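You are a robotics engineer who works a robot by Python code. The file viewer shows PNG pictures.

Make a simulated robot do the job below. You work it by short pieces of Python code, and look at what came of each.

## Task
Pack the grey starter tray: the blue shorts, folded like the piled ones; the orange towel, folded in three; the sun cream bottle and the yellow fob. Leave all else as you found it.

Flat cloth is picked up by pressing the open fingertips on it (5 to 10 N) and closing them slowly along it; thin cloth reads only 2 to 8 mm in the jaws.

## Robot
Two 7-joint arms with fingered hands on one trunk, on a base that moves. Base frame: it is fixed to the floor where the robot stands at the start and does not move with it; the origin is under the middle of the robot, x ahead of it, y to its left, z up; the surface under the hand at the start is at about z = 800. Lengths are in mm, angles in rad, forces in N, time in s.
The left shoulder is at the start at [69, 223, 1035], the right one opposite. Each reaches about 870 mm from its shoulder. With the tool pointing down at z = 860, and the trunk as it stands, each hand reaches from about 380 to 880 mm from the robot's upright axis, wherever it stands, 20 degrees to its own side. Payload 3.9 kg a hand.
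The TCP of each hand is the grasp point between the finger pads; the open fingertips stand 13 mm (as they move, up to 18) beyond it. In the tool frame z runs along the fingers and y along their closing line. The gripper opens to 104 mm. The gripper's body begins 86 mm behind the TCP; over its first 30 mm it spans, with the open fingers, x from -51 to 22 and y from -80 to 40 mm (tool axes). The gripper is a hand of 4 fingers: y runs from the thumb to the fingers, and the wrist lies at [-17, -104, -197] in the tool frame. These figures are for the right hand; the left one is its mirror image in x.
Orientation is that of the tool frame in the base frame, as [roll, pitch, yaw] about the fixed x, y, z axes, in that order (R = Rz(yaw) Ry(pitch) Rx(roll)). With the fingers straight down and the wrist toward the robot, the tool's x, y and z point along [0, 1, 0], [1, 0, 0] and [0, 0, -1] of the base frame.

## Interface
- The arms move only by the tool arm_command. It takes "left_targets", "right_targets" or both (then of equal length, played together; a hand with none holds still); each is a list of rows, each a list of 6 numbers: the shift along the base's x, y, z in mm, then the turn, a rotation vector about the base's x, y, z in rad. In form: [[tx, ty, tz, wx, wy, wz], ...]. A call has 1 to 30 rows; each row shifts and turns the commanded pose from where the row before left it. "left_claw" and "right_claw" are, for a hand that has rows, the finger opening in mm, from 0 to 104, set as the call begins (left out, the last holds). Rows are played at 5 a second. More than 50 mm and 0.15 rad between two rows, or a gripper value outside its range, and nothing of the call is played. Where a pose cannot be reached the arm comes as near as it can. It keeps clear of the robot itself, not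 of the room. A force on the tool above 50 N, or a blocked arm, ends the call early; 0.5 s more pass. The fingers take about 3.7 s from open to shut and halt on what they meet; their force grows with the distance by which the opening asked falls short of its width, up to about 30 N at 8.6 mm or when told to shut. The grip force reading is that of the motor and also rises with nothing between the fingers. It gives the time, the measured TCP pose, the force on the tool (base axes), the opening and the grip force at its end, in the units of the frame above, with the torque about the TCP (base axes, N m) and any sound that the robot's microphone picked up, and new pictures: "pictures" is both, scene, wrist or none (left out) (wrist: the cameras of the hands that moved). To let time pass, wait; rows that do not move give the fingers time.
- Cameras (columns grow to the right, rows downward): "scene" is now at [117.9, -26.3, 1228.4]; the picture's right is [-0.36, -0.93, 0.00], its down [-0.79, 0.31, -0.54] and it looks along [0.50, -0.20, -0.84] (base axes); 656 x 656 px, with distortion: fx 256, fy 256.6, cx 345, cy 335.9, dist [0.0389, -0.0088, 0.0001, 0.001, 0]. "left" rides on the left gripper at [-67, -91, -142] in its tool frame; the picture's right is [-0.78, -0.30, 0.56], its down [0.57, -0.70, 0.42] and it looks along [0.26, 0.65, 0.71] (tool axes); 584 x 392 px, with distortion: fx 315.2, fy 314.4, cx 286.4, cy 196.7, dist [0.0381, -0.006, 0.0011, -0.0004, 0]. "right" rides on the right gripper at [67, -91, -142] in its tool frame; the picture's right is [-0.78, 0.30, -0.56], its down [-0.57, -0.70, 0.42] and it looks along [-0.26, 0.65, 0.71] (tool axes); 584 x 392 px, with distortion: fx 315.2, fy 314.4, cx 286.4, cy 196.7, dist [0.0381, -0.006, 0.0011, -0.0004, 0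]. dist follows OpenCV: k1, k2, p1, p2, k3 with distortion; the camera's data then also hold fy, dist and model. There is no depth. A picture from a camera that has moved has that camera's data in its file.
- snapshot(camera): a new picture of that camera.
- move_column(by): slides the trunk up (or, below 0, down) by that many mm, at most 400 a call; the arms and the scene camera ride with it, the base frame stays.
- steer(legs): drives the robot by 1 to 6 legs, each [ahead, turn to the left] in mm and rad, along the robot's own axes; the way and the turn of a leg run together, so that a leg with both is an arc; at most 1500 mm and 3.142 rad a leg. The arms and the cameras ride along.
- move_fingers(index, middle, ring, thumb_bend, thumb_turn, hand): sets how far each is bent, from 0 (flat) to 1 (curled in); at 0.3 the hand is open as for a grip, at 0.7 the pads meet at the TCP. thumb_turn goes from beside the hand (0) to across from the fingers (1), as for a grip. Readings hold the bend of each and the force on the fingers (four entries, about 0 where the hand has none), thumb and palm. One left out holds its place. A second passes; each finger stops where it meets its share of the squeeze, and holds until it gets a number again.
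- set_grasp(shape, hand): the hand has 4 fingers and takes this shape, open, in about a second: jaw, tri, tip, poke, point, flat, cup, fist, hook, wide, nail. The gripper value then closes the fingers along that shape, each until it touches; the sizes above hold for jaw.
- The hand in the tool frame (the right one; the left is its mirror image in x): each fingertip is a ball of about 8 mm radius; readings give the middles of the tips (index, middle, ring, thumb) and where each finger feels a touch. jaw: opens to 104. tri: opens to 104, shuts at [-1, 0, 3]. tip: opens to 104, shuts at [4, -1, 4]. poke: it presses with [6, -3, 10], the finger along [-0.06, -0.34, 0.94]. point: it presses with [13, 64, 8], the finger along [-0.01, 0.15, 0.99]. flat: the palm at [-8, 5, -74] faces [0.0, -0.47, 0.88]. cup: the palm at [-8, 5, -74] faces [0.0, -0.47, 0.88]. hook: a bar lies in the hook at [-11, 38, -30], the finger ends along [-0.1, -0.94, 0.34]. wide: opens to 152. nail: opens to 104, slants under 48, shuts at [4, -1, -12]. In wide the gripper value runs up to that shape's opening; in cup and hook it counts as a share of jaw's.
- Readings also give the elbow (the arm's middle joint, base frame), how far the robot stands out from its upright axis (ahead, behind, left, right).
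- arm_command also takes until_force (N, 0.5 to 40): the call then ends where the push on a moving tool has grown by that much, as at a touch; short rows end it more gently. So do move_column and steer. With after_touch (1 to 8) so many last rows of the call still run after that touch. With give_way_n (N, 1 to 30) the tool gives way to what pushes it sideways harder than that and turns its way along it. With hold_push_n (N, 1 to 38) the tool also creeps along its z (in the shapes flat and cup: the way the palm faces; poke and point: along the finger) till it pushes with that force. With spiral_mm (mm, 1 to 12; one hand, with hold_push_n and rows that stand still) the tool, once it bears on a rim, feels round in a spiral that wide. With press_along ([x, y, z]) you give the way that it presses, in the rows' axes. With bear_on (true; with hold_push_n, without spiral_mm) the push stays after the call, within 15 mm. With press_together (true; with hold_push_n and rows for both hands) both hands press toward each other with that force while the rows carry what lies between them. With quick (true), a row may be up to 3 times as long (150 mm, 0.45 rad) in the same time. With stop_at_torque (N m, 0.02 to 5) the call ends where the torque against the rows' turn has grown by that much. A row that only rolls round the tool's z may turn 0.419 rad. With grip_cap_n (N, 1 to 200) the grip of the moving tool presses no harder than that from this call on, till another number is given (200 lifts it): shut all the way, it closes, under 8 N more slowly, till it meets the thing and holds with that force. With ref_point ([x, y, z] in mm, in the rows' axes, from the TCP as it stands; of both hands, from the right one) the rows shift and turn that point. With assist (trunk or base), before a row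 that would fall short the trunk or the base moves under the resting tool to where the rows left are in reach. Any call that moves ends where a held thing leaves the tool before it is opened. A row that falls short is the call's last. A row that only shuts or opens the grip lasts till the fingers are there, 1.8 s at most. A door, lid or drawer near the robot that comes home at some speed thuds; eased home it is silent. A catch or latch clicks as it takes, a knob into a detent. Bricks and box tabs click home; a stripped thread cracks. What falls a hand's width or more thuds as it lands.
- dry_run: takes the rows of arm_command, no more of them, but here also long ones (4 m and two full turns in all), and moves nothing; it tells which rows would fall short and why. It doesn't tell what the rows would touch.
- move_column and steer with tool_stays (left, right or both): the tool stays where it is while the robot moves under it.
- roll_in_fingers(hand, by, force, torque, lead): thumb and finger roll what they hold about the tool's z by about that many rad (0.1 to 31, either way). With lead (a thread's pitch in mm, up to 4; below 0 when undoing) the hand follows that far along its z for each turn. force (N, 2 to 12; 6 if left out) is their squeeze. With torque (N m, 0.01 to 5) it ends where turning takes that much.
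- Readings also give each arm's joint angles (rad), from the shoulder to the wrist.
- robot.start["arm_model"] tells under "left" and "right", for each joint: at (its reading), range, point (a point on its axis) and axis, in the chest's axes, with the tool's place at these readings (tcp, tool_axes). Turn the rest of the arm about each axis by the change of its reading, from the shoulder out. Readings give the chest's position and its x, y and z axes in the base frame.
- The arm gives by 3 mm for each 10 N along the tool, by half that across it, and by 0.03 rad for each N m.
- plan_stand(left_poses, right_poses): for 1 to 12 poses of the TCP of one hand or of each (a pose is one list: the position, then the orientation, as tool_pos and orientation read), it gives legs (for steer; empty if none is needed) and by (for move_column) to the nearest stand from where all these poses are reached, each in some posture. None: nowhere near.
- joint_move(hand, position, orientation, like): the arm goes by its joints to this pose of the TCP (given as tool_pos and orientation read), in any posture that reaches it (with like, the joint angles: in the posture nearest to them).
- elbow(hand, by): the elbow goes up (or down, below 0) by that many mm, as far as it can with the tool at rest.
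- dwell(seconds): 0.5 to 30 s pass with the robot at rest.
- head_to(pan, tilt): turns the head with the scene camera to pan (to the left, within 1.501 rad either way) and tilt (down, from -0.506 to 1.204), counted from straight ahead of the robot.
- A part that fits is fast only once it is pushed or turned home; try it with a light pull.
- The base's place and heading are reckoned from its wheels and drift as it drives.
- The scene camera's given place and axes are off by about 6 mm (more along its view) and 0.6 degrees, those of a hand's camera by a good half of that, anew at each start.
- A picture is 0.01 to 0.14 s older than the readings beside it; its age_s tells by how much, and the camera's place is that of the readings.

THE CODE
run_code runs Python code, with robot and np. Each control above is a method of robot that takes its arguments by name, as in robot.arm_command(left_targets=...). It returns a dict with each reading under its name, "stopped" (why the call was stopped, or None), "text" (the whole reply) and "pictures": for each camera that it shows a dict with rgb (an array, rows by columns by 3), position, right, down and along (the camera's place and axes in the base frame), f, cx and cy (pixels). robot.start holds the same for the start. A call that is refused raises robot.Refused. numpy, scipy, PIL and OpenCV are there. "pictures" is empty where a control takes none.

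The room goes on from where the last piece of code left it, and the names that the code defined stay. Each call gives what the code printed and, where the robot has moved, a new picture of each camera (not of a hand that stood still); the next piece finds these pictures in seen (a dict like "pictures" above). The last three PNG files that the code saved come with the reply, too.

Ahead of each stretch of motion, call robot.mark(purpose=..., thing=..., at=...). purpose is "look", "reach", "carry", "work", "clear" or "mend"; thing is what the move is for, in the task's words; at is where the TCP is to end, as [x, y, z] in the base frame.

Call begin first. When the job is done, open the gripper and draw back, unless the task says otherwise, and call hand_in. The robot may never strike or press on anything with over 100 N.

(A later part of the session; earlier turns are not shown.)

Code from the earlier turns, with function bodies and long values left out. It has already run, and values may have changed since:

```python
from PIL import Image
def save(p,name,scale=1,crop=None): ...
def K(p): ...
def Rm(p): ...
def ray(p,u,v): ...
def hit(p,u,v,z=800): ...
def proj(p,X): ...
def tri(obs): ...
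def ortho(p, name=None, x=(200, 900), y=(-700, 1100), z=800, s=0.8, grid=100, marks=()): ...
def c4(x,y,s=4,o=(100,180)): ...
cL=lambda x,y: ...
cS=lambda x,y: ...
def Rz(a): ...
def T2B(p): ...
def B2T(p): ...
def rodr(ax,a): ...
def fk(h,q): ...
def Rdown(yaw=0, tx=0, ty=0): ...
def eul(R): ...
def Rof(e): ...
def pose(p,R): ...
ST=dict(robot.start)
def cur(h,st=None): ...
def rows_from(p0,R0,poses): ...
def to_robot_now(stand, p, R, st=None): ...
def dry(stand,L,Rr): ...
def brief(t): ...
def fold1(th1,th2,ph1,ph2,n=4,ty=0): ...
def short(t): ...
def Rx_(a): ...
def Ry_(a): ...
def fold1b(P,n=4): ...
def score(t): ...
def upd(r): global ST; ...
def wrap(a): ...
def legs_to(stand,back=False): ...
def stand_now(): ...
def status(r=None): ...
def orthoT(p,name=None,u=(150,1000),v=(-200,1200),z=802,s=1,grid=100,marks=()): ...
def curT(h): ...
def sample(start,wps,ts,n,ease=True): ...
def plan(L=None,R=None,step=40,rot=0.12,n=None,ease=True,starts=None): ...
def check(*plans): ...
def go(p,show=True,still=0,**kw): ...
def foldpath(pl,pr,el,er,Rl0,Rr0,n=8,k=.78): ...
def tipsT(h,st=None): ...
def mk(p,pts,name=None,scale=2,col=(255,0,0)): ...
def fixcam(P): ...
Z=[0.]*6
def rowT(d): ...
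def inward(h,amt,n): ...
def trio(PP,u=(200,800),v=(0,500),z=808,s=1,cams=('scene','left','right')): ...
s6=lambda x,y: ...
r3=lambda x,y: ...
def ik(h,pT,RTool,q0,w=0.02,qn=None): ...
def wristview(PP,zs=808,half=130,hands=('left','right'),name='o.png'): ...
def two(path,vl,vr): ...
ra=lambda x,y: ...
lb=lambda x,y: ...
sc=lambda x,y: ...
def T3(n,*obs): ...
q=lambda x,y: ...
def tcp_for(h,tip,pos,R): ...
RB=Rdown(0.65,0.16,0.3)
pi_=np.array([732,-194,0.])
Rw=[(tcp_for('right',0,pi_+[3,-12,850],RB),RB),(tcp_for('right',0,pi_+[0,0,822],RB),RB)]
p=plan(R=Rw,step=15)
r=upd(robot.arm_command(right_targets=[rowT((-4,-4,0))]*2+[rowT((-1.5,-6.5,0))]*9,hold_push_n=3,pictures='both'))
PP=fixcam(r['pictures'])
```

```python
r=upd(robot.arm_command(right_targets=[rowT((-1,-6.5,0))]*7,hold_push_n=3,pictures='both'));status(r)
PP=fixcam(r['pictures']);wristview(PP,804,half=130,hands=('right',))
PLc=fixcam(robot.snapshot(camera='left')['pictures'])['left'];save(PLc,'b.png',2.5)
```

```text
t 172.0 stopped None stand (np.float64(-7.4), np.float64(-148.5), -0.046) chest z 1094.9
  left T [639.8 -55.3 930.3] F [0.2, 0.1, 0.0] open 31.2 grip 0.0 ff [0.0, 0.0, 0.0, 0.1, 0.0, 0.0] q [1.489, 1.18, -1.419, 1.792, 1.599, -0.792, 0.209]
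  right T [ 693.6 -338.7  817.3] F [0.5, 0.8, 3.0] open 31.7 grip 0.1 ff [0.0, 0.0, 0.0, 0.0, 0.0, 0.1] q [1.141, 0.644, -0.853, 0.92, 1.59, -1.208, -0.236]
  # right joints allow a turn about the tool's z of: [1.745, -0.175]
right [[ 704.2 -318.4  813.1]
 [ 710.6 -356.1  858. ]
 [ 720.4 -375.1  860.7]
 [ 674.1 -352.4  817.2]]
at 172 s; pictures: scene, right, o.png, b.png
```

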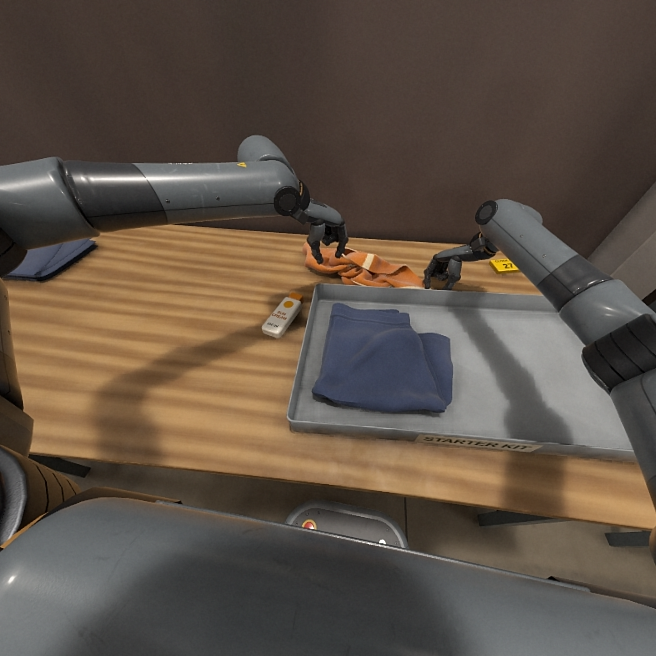

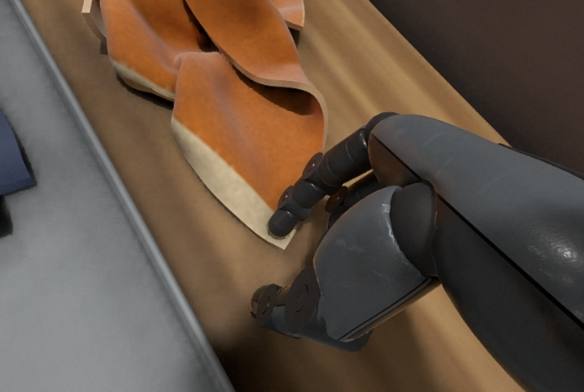

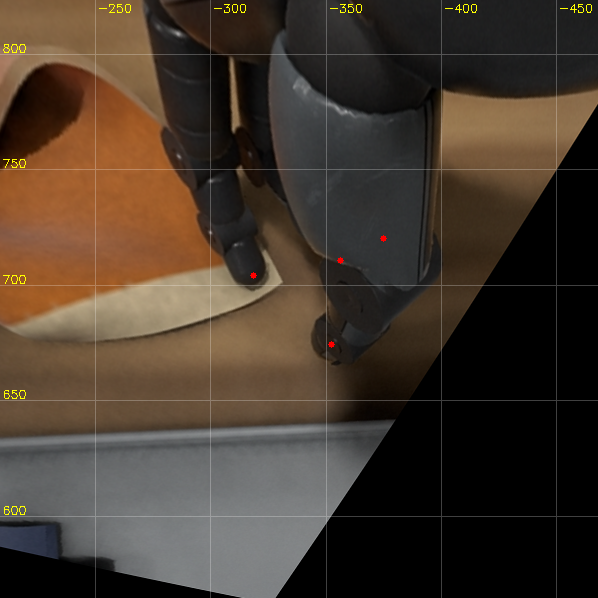

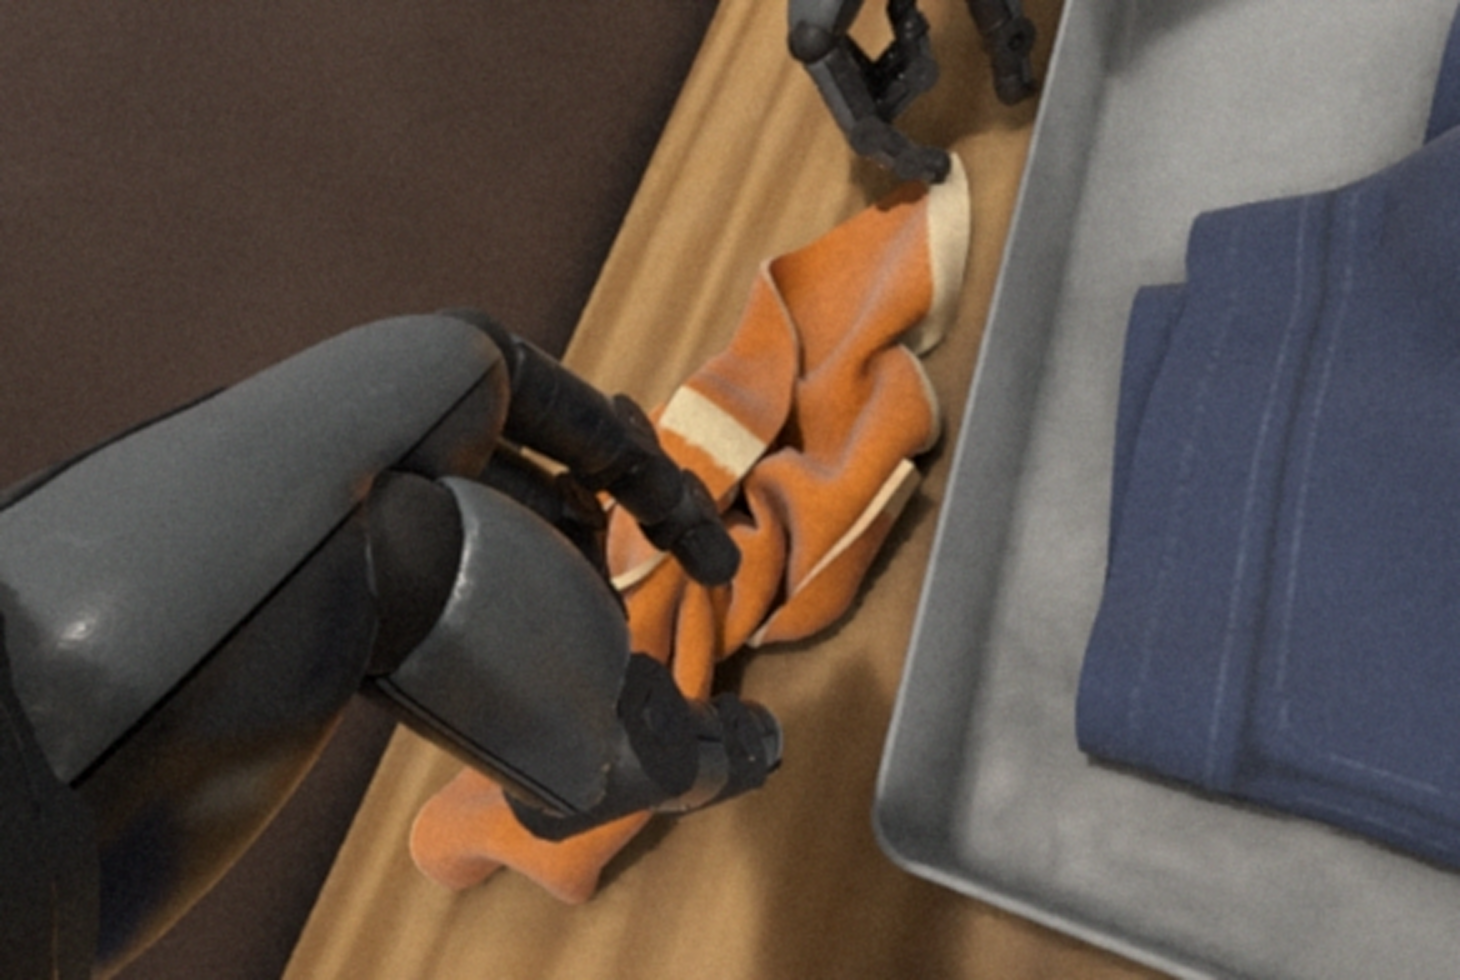

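```python
robot.mark(purpose="reach",thing="the orange towel",at=T2B((716,-303,816)).tolist())
RB2=Rdown(0.54)
pc_,Rc_=curT('right')
Rw=[(pc_+[2,3,16],Rdown(0.62,.1,.2)),(tcp_for('right',3,(701,-315,828),RB2),RB2),(tcp_for('right',3,(701,-315,819),RB2),RB2)]
p=plan(R=Rw,step=10,rot=.08);p['right_targets']+=[rowT((0,0,-2.5))]*5;print(check(p))
r=go(p,until_force=3,right_claw=34,pictures='wrist')
PP=fixcam(r['pictures']);wristview(PP,804,half=80,hands=('right',))
```

```text
(12, 1, 'every row is in reach')
t 176.2 stopped stopped in row 11 (right hand): the force on the tool changed by as much as was asked; the commanded pose now lies on the row's line, as far along as the tool got stand (np.float64(-7.4), np.float64(-148.5), -0.046) chest z 1094.9
  left T [640.  -55.3 930.1] F [0.2, 0.1, -0.1] open 31.2 grip 0.0 ff [0.0, 0.0, 0.0, 0.0, 0.0, 0.1] q [1.489, 1.18, -1.419, 1.792, 1.599, -0.792, 0.209]
  right T [ 721.  -303.2  818.4] F [0.8, -0.4, 1.6] open 34.6 grip 0.1 ff [0.0, 0.0, 0.0, 0.1, 0.0, 0.0] q [1.07, 0.703, -0.976, 1.269, 1.155, -0.935, 0.138]
  # right joints allow a turn about the tool's z of: [1.92, -0.698]
  # stopped in row 11 (right hand): the force on the tool changed by as much as was asked; the commanded pose now lies on the row's line, as far along as the tool got
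right [[ 737.4 -283.   813.4]
 [ 723.9 -313.6  864.6]
 [ 730.4 -332.3  873. ]
 [ 698.6 -315.9  815.7]]
at 176 s; pictures: scene, right, o.png
```

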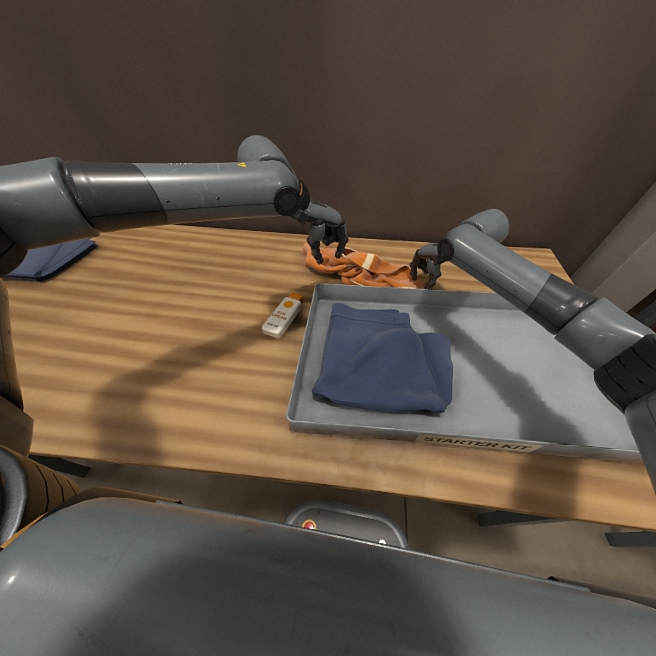

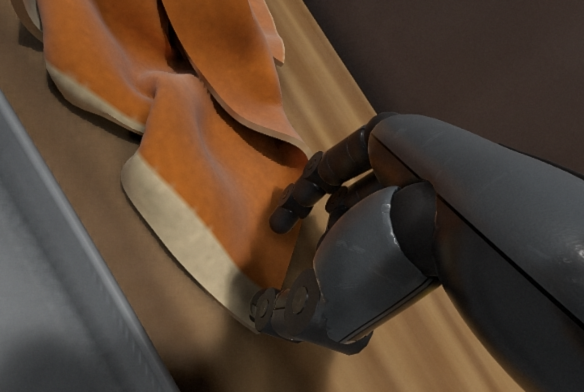

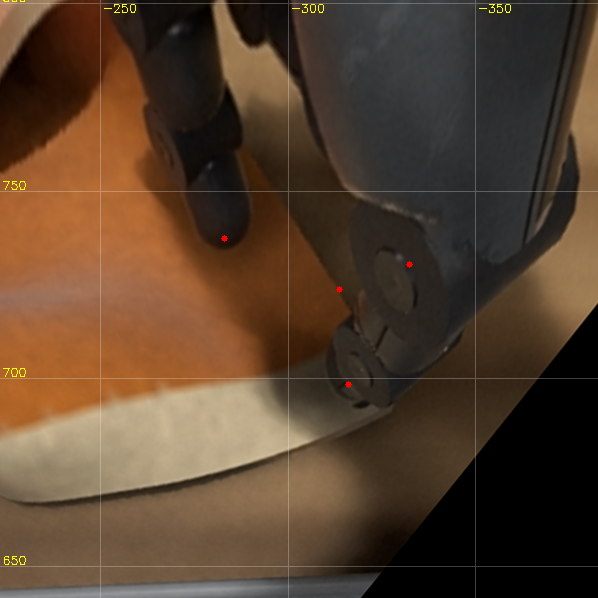

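```python
robot.mark(purpose="work",thing="the orange towel",at=T2B((721,-303,816)).tolist())
ax=cur('right')[1][:,0]
r=upd(robot.arm_command(right_targets=[[0,0,0]+list(map(float,ax*-0.04))]+[Z]*4,hold_push_n=6));status(r);print(tipsT('right'))
r=upd(robot.arm_command(right_targets=[Z]*9,right_claw=0,hold_push_n=6,pictures='wrist'));status(r);print(tipsT('right'))
```

```text
t 177.5 stopped None stand (np.float64(-7.4), np.float64(-148.5), -0.046) chest z 1095.0
  left T [639.5 -55.1 930.5] F [0.3, 0.0, 0.0] open 31.2 grip 0.0 ff [0.2, 0.1, 0.0, 0.0, 0.0, 0.1] q [1.489, 1.18, -1.421, 1.792, 1.599, -0.792, 0.209]
  right T [ 720.5 -303.   817.6] F [0.4, -0.2, 6.0] open 32.9 grip 0.1 ff [0.1, 0.1, 0.0, 0.0, 0.0, 0.1] q [1.04, 0.721, -0.965, 1.304, 1.133, -0.895, 0.152]
  # right joints allow a turn about the tool's z of: [1.92, -0.698]
[[ 737.  -282.7  813.6]
 [ 721.9 -314.4  863.6]
 [ 728.1 -333.2  871.9]
 [ 698.2 -315.7  813.9]]
t 181.1 stopped None stand (np.float64(-7.4), np.float64(-148.5), -0.046) chest z 1095.0
  left T [639.8 -55.1 930.3] F [0.1, 0.0, 0.0] open 31.2 grip 0.2 ff [0.0, 0.0, 0.0, 0.0, 0.0, 0.0] q [1.489, 1.18, -1.421, 1.792, 1.599, -0.792, 0.209]
  right T [ 721.7 -302.5  808.1] F [1.9, 0.4, 5.3] open 0.0 grip 30.4 ff [0.0, 0.0, 0.1, 0.0, 0.0, 0.1] q [1.031, 0.709, -0.97, 1.288, 1.127, -0.88, 0.145]
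  # right joints allow a turn about the tool's z of: [1.92, -0.698]
[[ 705.2 -306.8  813.2]
 [ 727.6 -311.5  860.6]
 [ 730.9 -330.9  872.1]
 [ 733.  -303.5  813.8]]
at 181 s; pictures: scene, right
```

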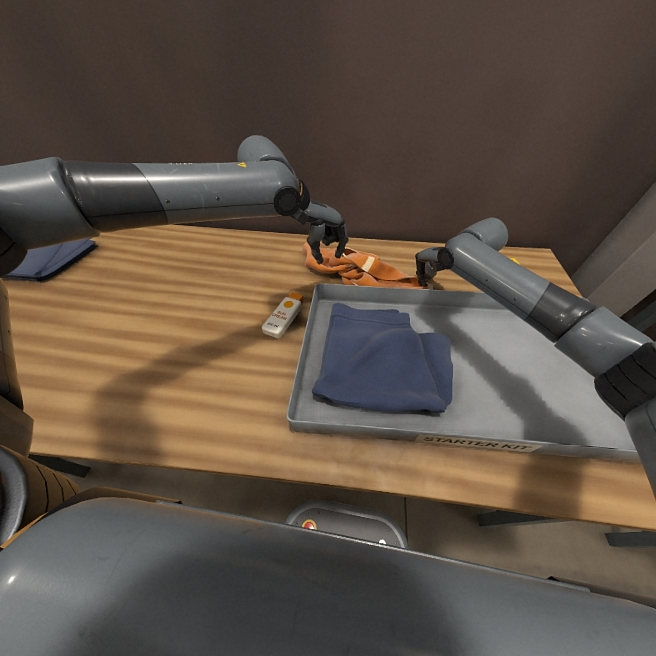

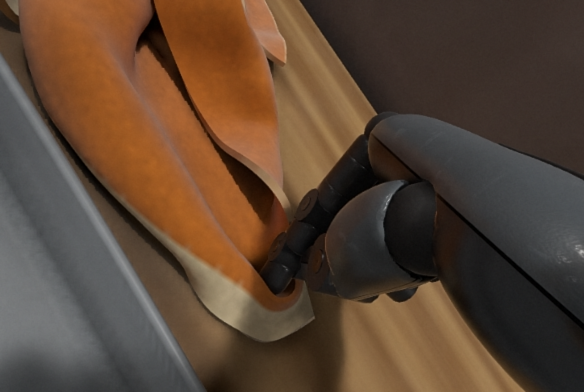

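```python
robot.mark(purpose="mend",thing="the orange towel",at=T2B((715,-310,816)).tolist())
r=upd(robot.arm_command(right_targets=[rowT((0,0,8)),rowT((1,-1,16)),rowT((2,-3,20)),rowT((2,-3,16))],pictures='wrist'));status(r)
upd(robot.set_grasp(shape='jaw',hand='right'))
PP=fixcam({c:robot.snapshot(camera=c)['pictures'][c] for c in('scene','left','right')});save(PP['left'],'b.png',2.5);save(PP['right'],'a.png',2)
a=orthoT(PP['right'],u=(600,850),v=(-400,-100),s=2.4,z=806,grid=25);b=orthoT(PP['left'],u=(600,850),v=(-400,-100),s=2.4,z=806,grid=25)
Image.fromarray(np.hstack([a,b])).save('o.png')
```

```text
t 182.5 stopped None stand (np.float64(-7.4), np.float64(-148.5), -0.046) chest z 1094.9
  left T [640.2 -55.3 930.1] F [0.3, -0.2, 0.0] open 31.2 grip 0.1 ff [0.0, 0.0, 0.0, 0.0, 0.0, 0.1] q [1.489, 1.18, -1.419, 1.792, 1.599, -0.792, 0.209]
  right T [ 726.4 -309.9  865.4] F [0.5, -0.1, 0.3] open 0.0 grip 15.1 ff [0.1, 0.0, 0.1, 0.0, 0.0, 0.1] q [1.096, 0.749, -0.918, 1.316, 1.183, -0.981, 0.133]
  # right joints allow a turn about the tool's z of: [1.92, -0.698]
at 183 s; pictures: scene, right, b.png, a.png, o.png
```

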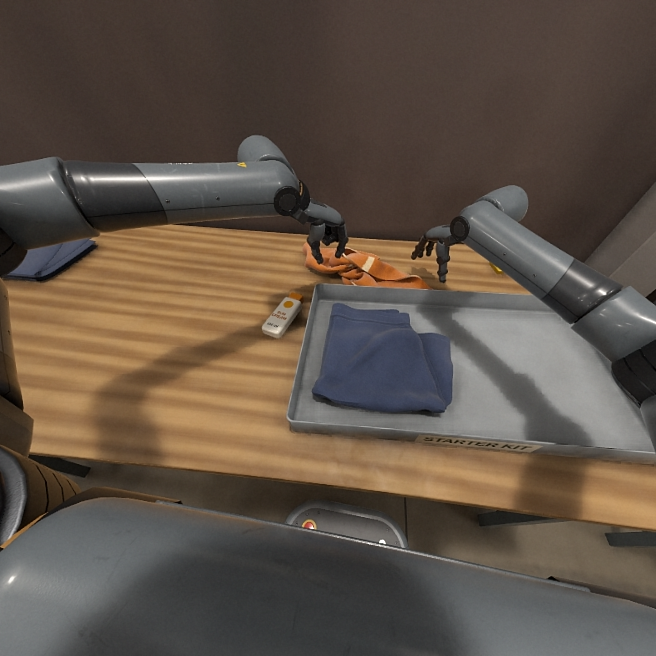

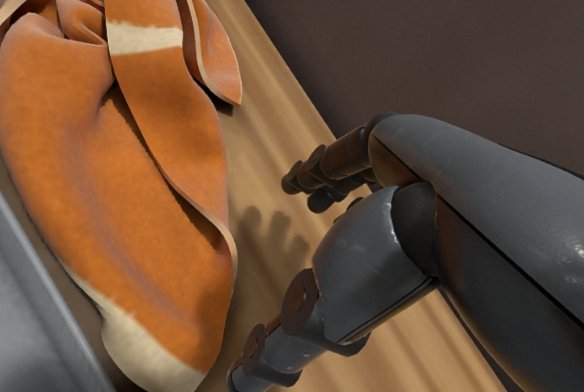

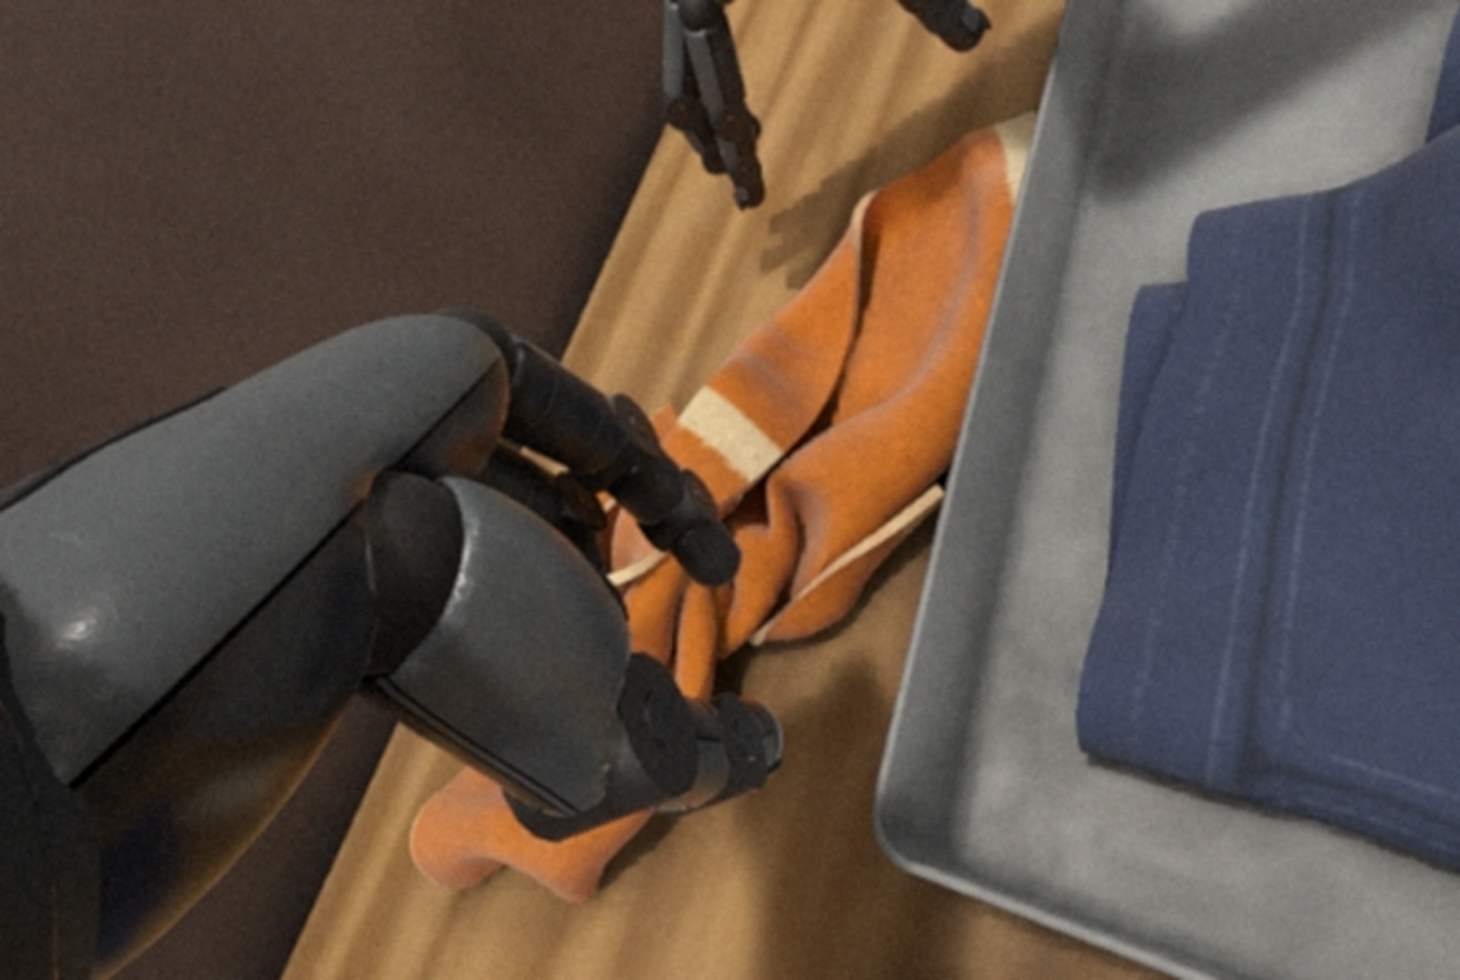

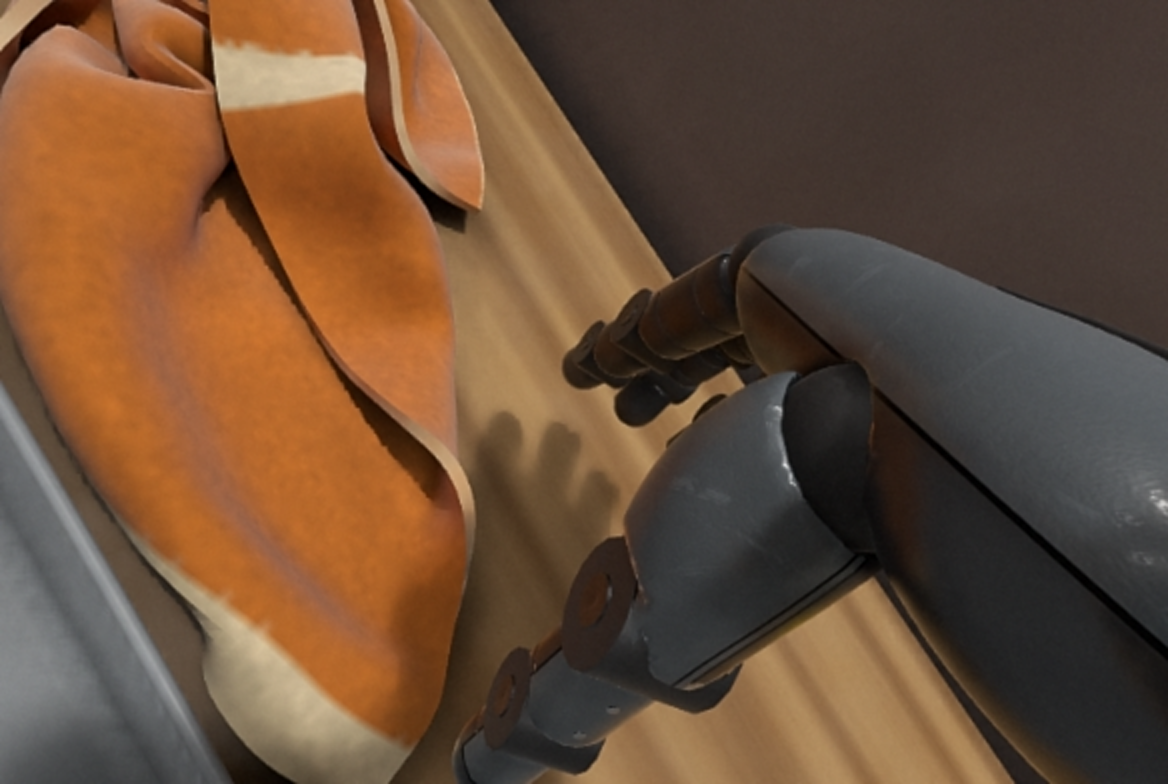

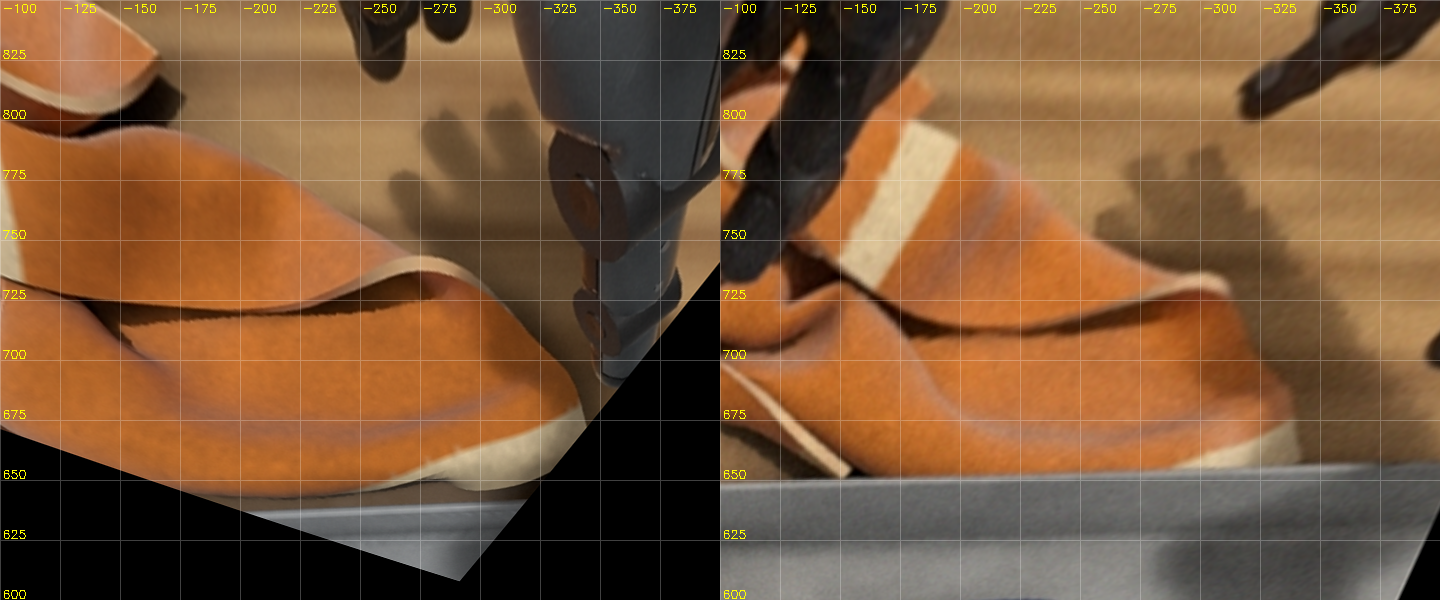

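```python
RB3=Rdown(1.1,-0.035,0)
tp=np.array([0.2,-27.5,2.6])
tc=lambda z: np.array([665,-333,z])-RB3@tp
p=plan(R=[(tc(862),RB3),(tc(838),RB3)],step=12,rot=.09);print(check(p))
r=go(p,right_claw=38,still=3,pictures='wrist')
PP=fixcam(r['pictures']);wristview(PP,810,half=80,hands=('right',))
```

```text
(9, 1, 'every row is in reach')
t 185.9 stopped None stand (np.float64(-7.4), np.float64(-148.5), -0.046) chest z 1094.7
  left T [640.3 -55.  929.6] F [0.1, -0.2, -0.1] open 31.2 grip 0.0 ff [0.0, 0.1, 0.0, 0.1, 0.0, 0.1] q [1.491, 1.18, -1.419, 1.792, 1.6, -0.792, 0.209]
  right T [ 677.6 -308.1  842.1] F [0.5, -0.2, 0.3] open 37.0 grip 0.0 ff [0.0, 0.1, 0.0, 0.0, 0.0, 0.1] q [1.049, 0.771, -0.826, 1.285, 1.6, -1.108, -0.614]
  # right joints allow a turn about the tool's z of: [2.967, -0.524]
right [[ 681.6 -279.7  839.6]
 [ 699.9 -289.   838.8]
 [ 719.6 -298.4  842.7]
 [ 664.5 -332.7  837.8]]
at 186 s; pictures: scene, right, o.png
```

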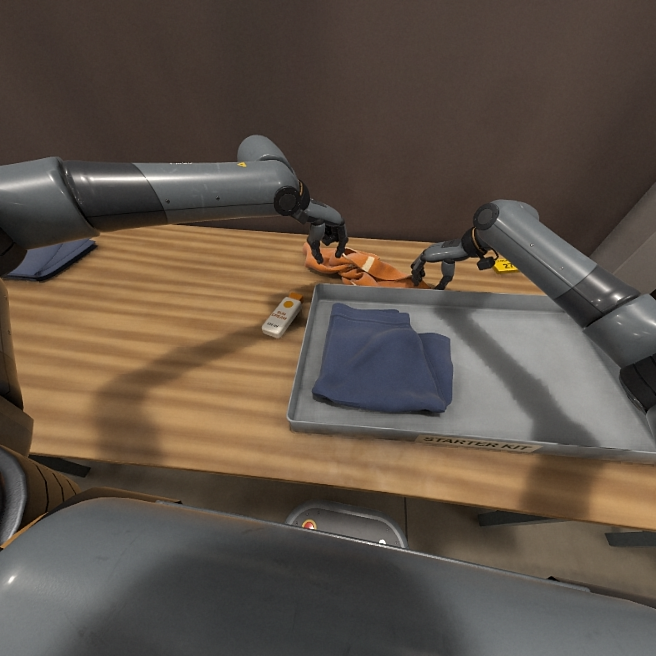

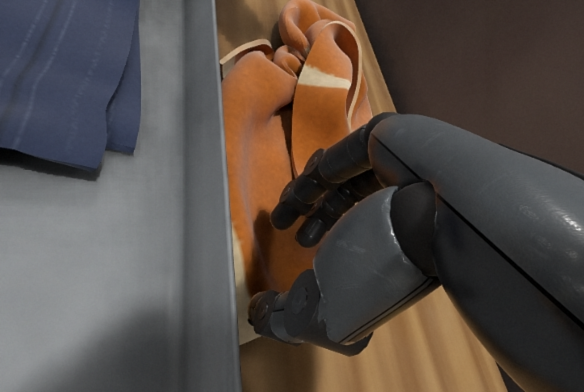

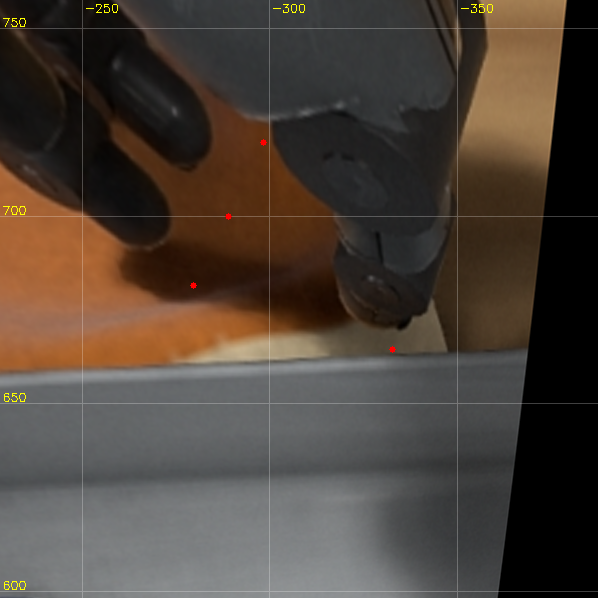

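```python
r=upd(robot.arm_command(right_targets=[rowT((0,1,-7))]*2+[rowT((0,0,-3))]*6,until_force=3));status(r)
r=upd(robot.arm_command(right_targets=[Z]*4,hold_push_n=7));status(r);print(tipsT('right'))
r=upd(robot.arm_command(right_targets=[Z]*10,right_claw=0,hold_push_n=7,pictures='wrist'));status(r);print(tipsT('right'))
```

```text
t 188.1 stopped stopped in row 8 (right hand): the force on the tool changed by as much as was asked; the commanded pose now lies on the row's line, as far along as the tool got stand (np.float64(-7.4), np.float64(-148.5), -0.046) chest z 1094.7
  left T [640.  -55.  929.6] F [0.1, 0.0, -0.3] open 31.2 grip 0.0 ff [0.1, 0.1, 0.1, 0.1, 0.0, 0.1] q [1.489, 1.18, -1.419, 1.792, 1.6, -0.792, 0.209]
  right T [ 677.6 -306.2  818.3] F [0.9, -0.5, 1.7] open 38.0 grip 0.2 ff [0.1, 0.1, 0.0, 0.0, 0.0, 0.0] q [1.023, 0.745, -0.834, 1.258, 1.583, -1.08, -0.639]
  # right joints allow a turn about the tool's z of: [2.793, -0.524]
  # stopped in row 8 (right hand): the force on the tool changed by as much as was asked; the commanded pose now lies on the row's line, as far along as the tool got
t 189.1 stopped None stand (np.float64(-7.4), np.float64(-148.5), -0.046) chest z 1094.8
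  left T [639.7 -54.9 930.2] F [0.1, 0.0, -0.2] open 31.2 grip 0.0 ff [0.0, 0.0, 0.1, 0.0, 0.0, 0.1] q [1.489, 1.18, -1.419, 1.792, 1.599, -0.792, 0.209]
  right T [ 677.6 -306.2  817.5] F [0.2, -1.4, 7.5] open 37.8 grip 0.0 ff [0.0, 0.0, 0.1, 0.0, 0.1, 0.0] q [1.021, 0.742, -0.834, 1.257, 1.58, -1.079, -0.641]
  # right joints allow a turn about the tool's z of: [2.793, -0.524]
[[ 681.6 -277.9  814.9]
 [ 699.8 -287.2  814.2]
 [ 719.5 -296.6  818.1]
 [ 664.4 -330.9  813.2]]
t 193.1 stopped None stand (np.float64(-7.4), np.float64(-148.5), -0.046) chest z 1094.5
  left T [639.5 -54.8 930.3] F [0.2, -0.1, -0.1] open 31.2 grip 0.0 ff [0.1, 0.1, 0.0, 0.0, 0.0, 0.0] q [1.491, 1.18, -1.419, 1.792, 1.6, -0.792, 0.209]
  right T [ 677.7 -305.5  817.4] F [-0.1, 0.3, 6.9] open 0.0 grip 29.4 ff [0.0, 0.1, 0.0, 0.0, 0.0, 0.0] q [1.019, 0.742, -0.833, 1.257, 1.58, -1.077, -0.642]
  # right joints allow a turn about the tool's z of: [2.793, -0.524]
[[ 673.2 -298.8  813.2]
 [ 690.2 -306.   813.6]
 [ 705.5 -317.1  816.4]
 [ 671.7 -317.6  813. ]]
at 193 s; pictures: scene, right
```

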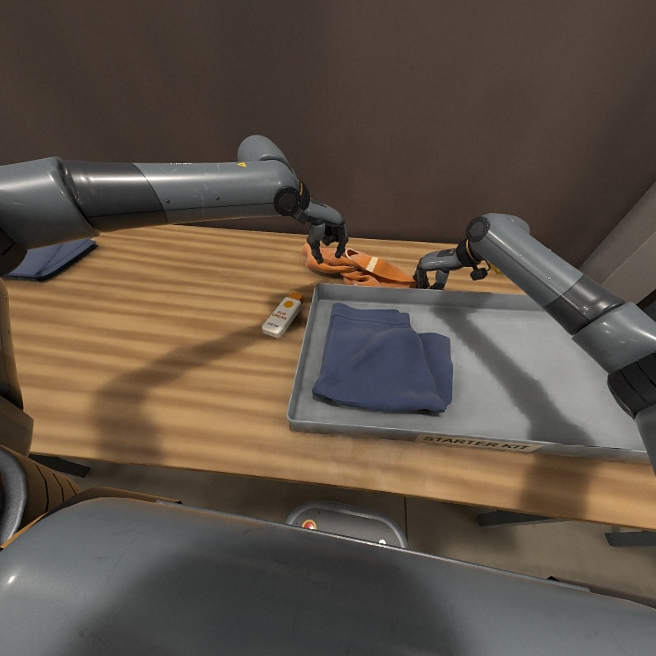

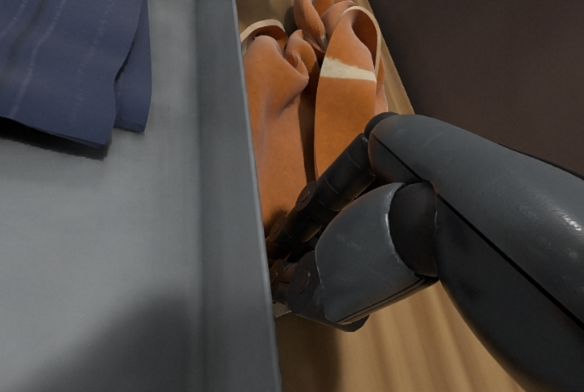

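```python
robot.mark(purpose="work",thing="the orange towel",at=T2B((720,-330,900)).tolist())
p=plan(R=[((685,-307,850),RB3),((715,-325,895),Rdown(0.8))],step=16);print(check(p))
r=go(p,pictures='both')
PP=fixcam({c:robot.snapshot(camera=c)['pictures'][c] for c in('scene','left','right')});save(PP['left'],'b.png',2.5);save(PP['scene'],'c.png',7,(290,220,470,310))
```

```text
(6, 1, 'every row is in reach')
t 194.7 stopped None stand (np.float64(-7.4), np.float64(-148.5), -0.046) chest z 1094.7
  left T [640.6 -55.1 929.9] F [0.4, 0.0, -0.1] open 31.2 grip 0.0 ff [0.1, 0.1, 0.1, 0.0, 0.0, 0.1] q [1.491, 1.18, -1.419, 1.792, 1.6, -0.794, 0.209]
  right T [ 715.4 -326.2  891.3] F [0.5, 0.1, 0.1] open 0.0 grip 29.8 ff [0.0, 0.1, 0.0, 0.0, 0.1, 0.0] q [1.154, 0.761, -0.845, 1.222, 1.445, -1.115, -0.279]
  # right joints allow a turn about the tool's z of: [2.269, -0.524]
at 195 s; pictures: scene, right, b.png, c.png
```

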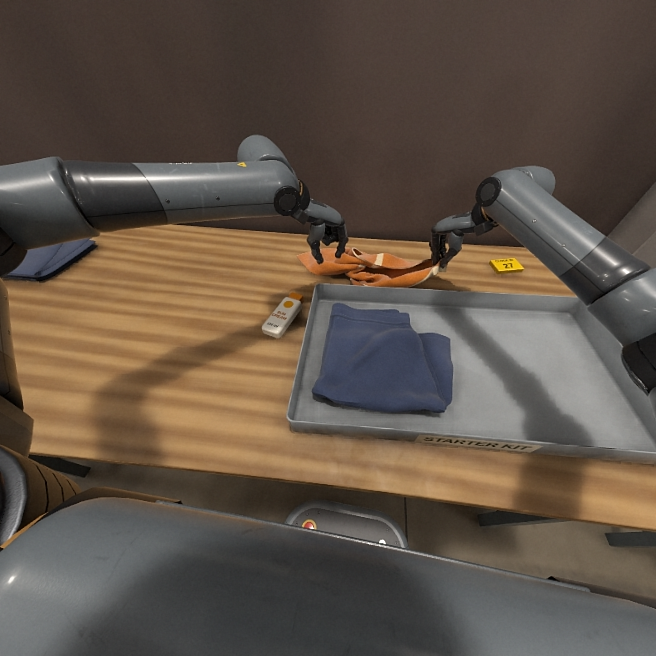

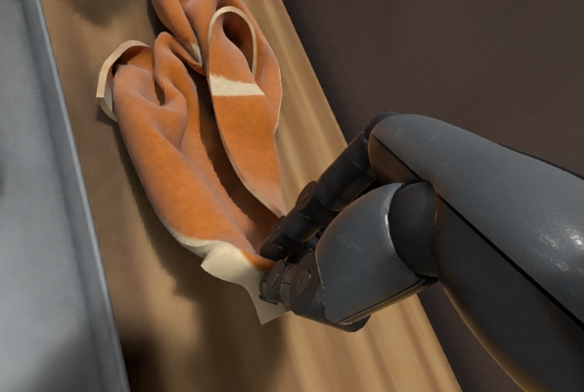

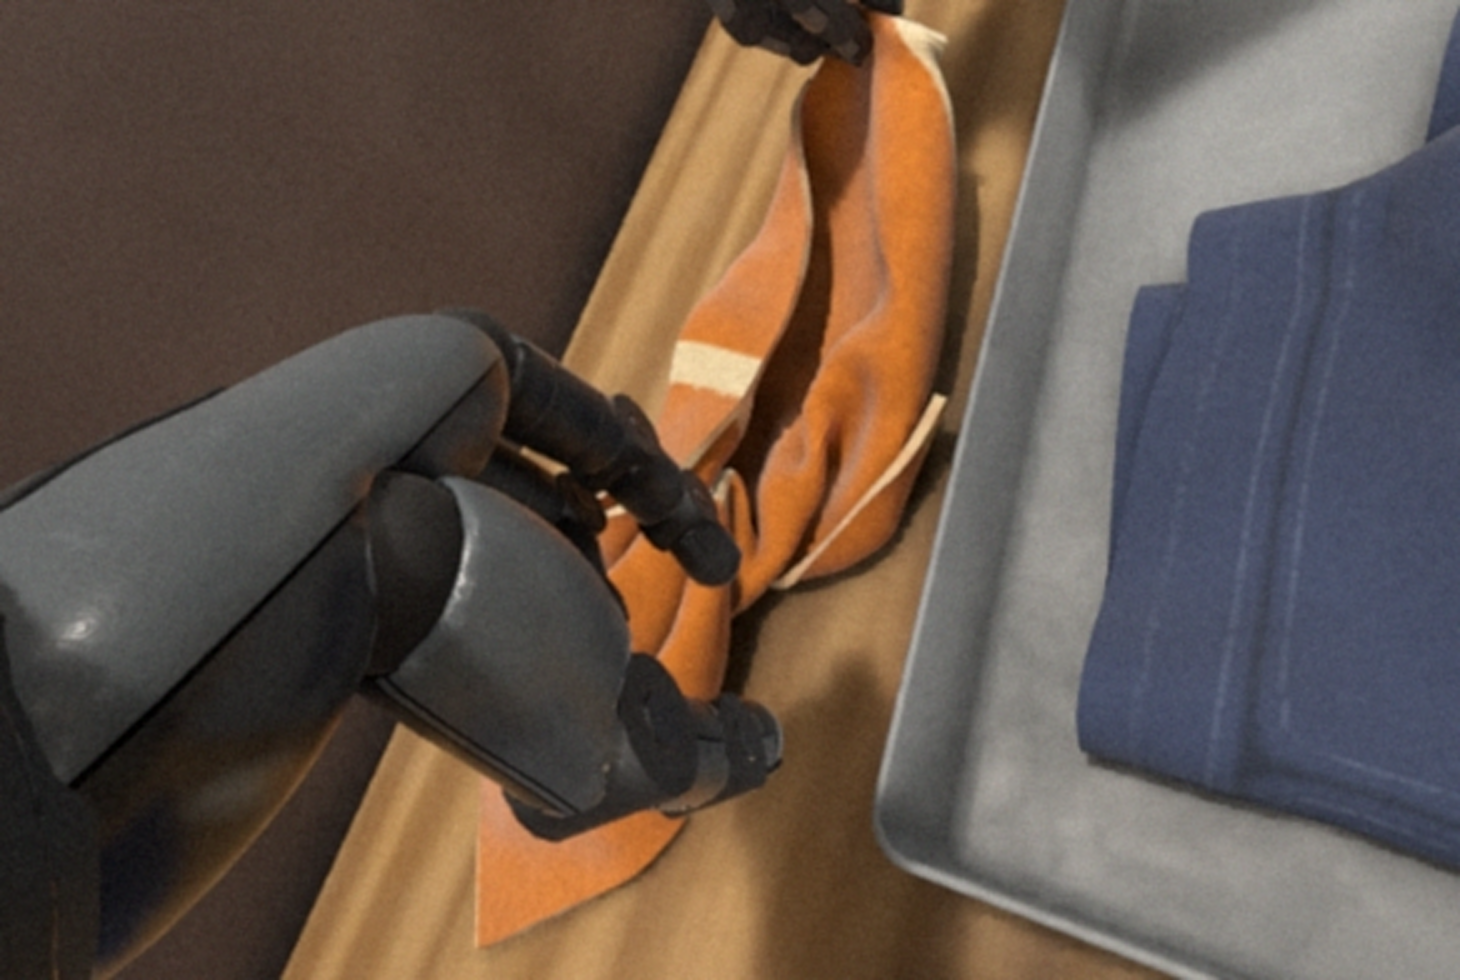

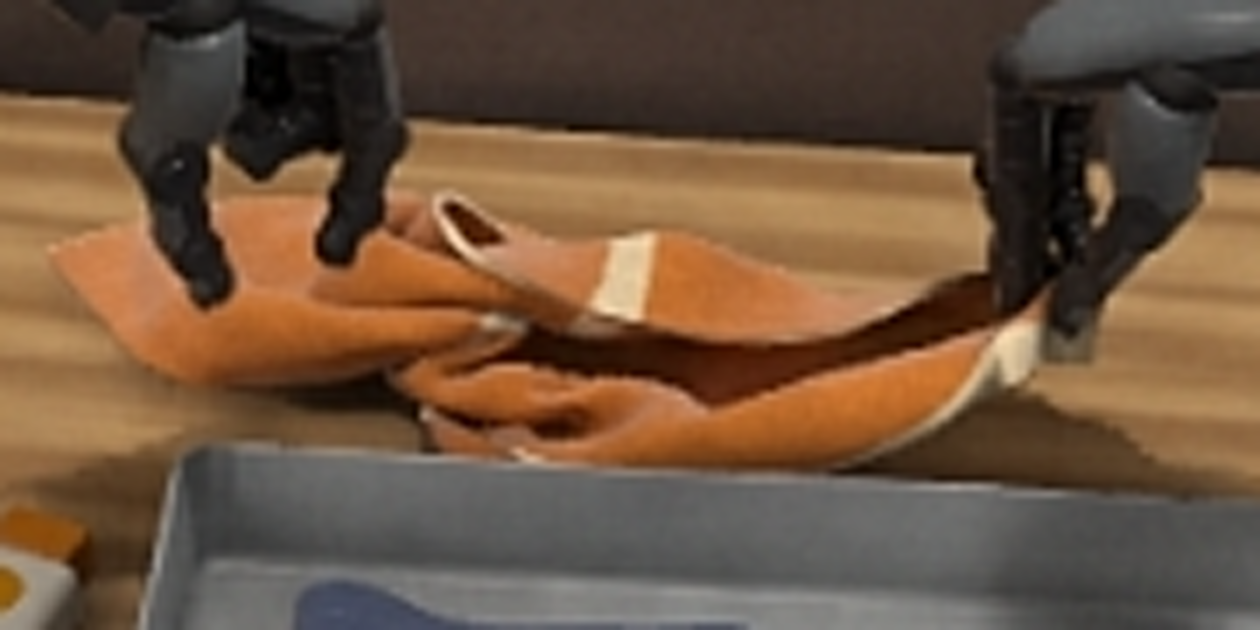

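```python
p=plan(R=[((740,-315,990),Rdown(0.5))],step=18);print(check(p))
r=go(p,show=False)
r=upd(robot.set_grasp(shape='jaw',hand='left'));status(r)
PP=fixcam({c:robot.snapshot(camera=c)['pictures'][c] for c in('scene','left','right')});save(PP['left'],'b.png',2.5);save(PP['scene'],'c.png',7,(290,190,470,310));save(PP['right'],'a.png',2)
```

```text
(6, 1, 'every row is in reach')
t 201.8 stopped None stand (np.float64(-7.4), np.float64(-148.5), -0.046) chest z 1094.8
  left T [640.6 -55.1 929.8] F [0.3, 0.0, 0.0] open 92.9 grip 0.1 ff [0.1, 0.0, 0.1, 0.0, 0.1, 0.0] q [1.489, 1.18, -1.419, 1.792, 1.6, -0.792, 0.209]
  right T [ 739.4 -314.5  989.6] F [0.4, -0.1, -0.1] open 0.0 grip 30.6 ff [0.0, 0.0, 0.0, 0.0, 0.1, 0.0] q [1.337, 0.752, -0.887, 1.197, 1.311, -1.192, 0.122]
at 202 s; pictures: scene, right, left, b.png, c.png, a.png
```

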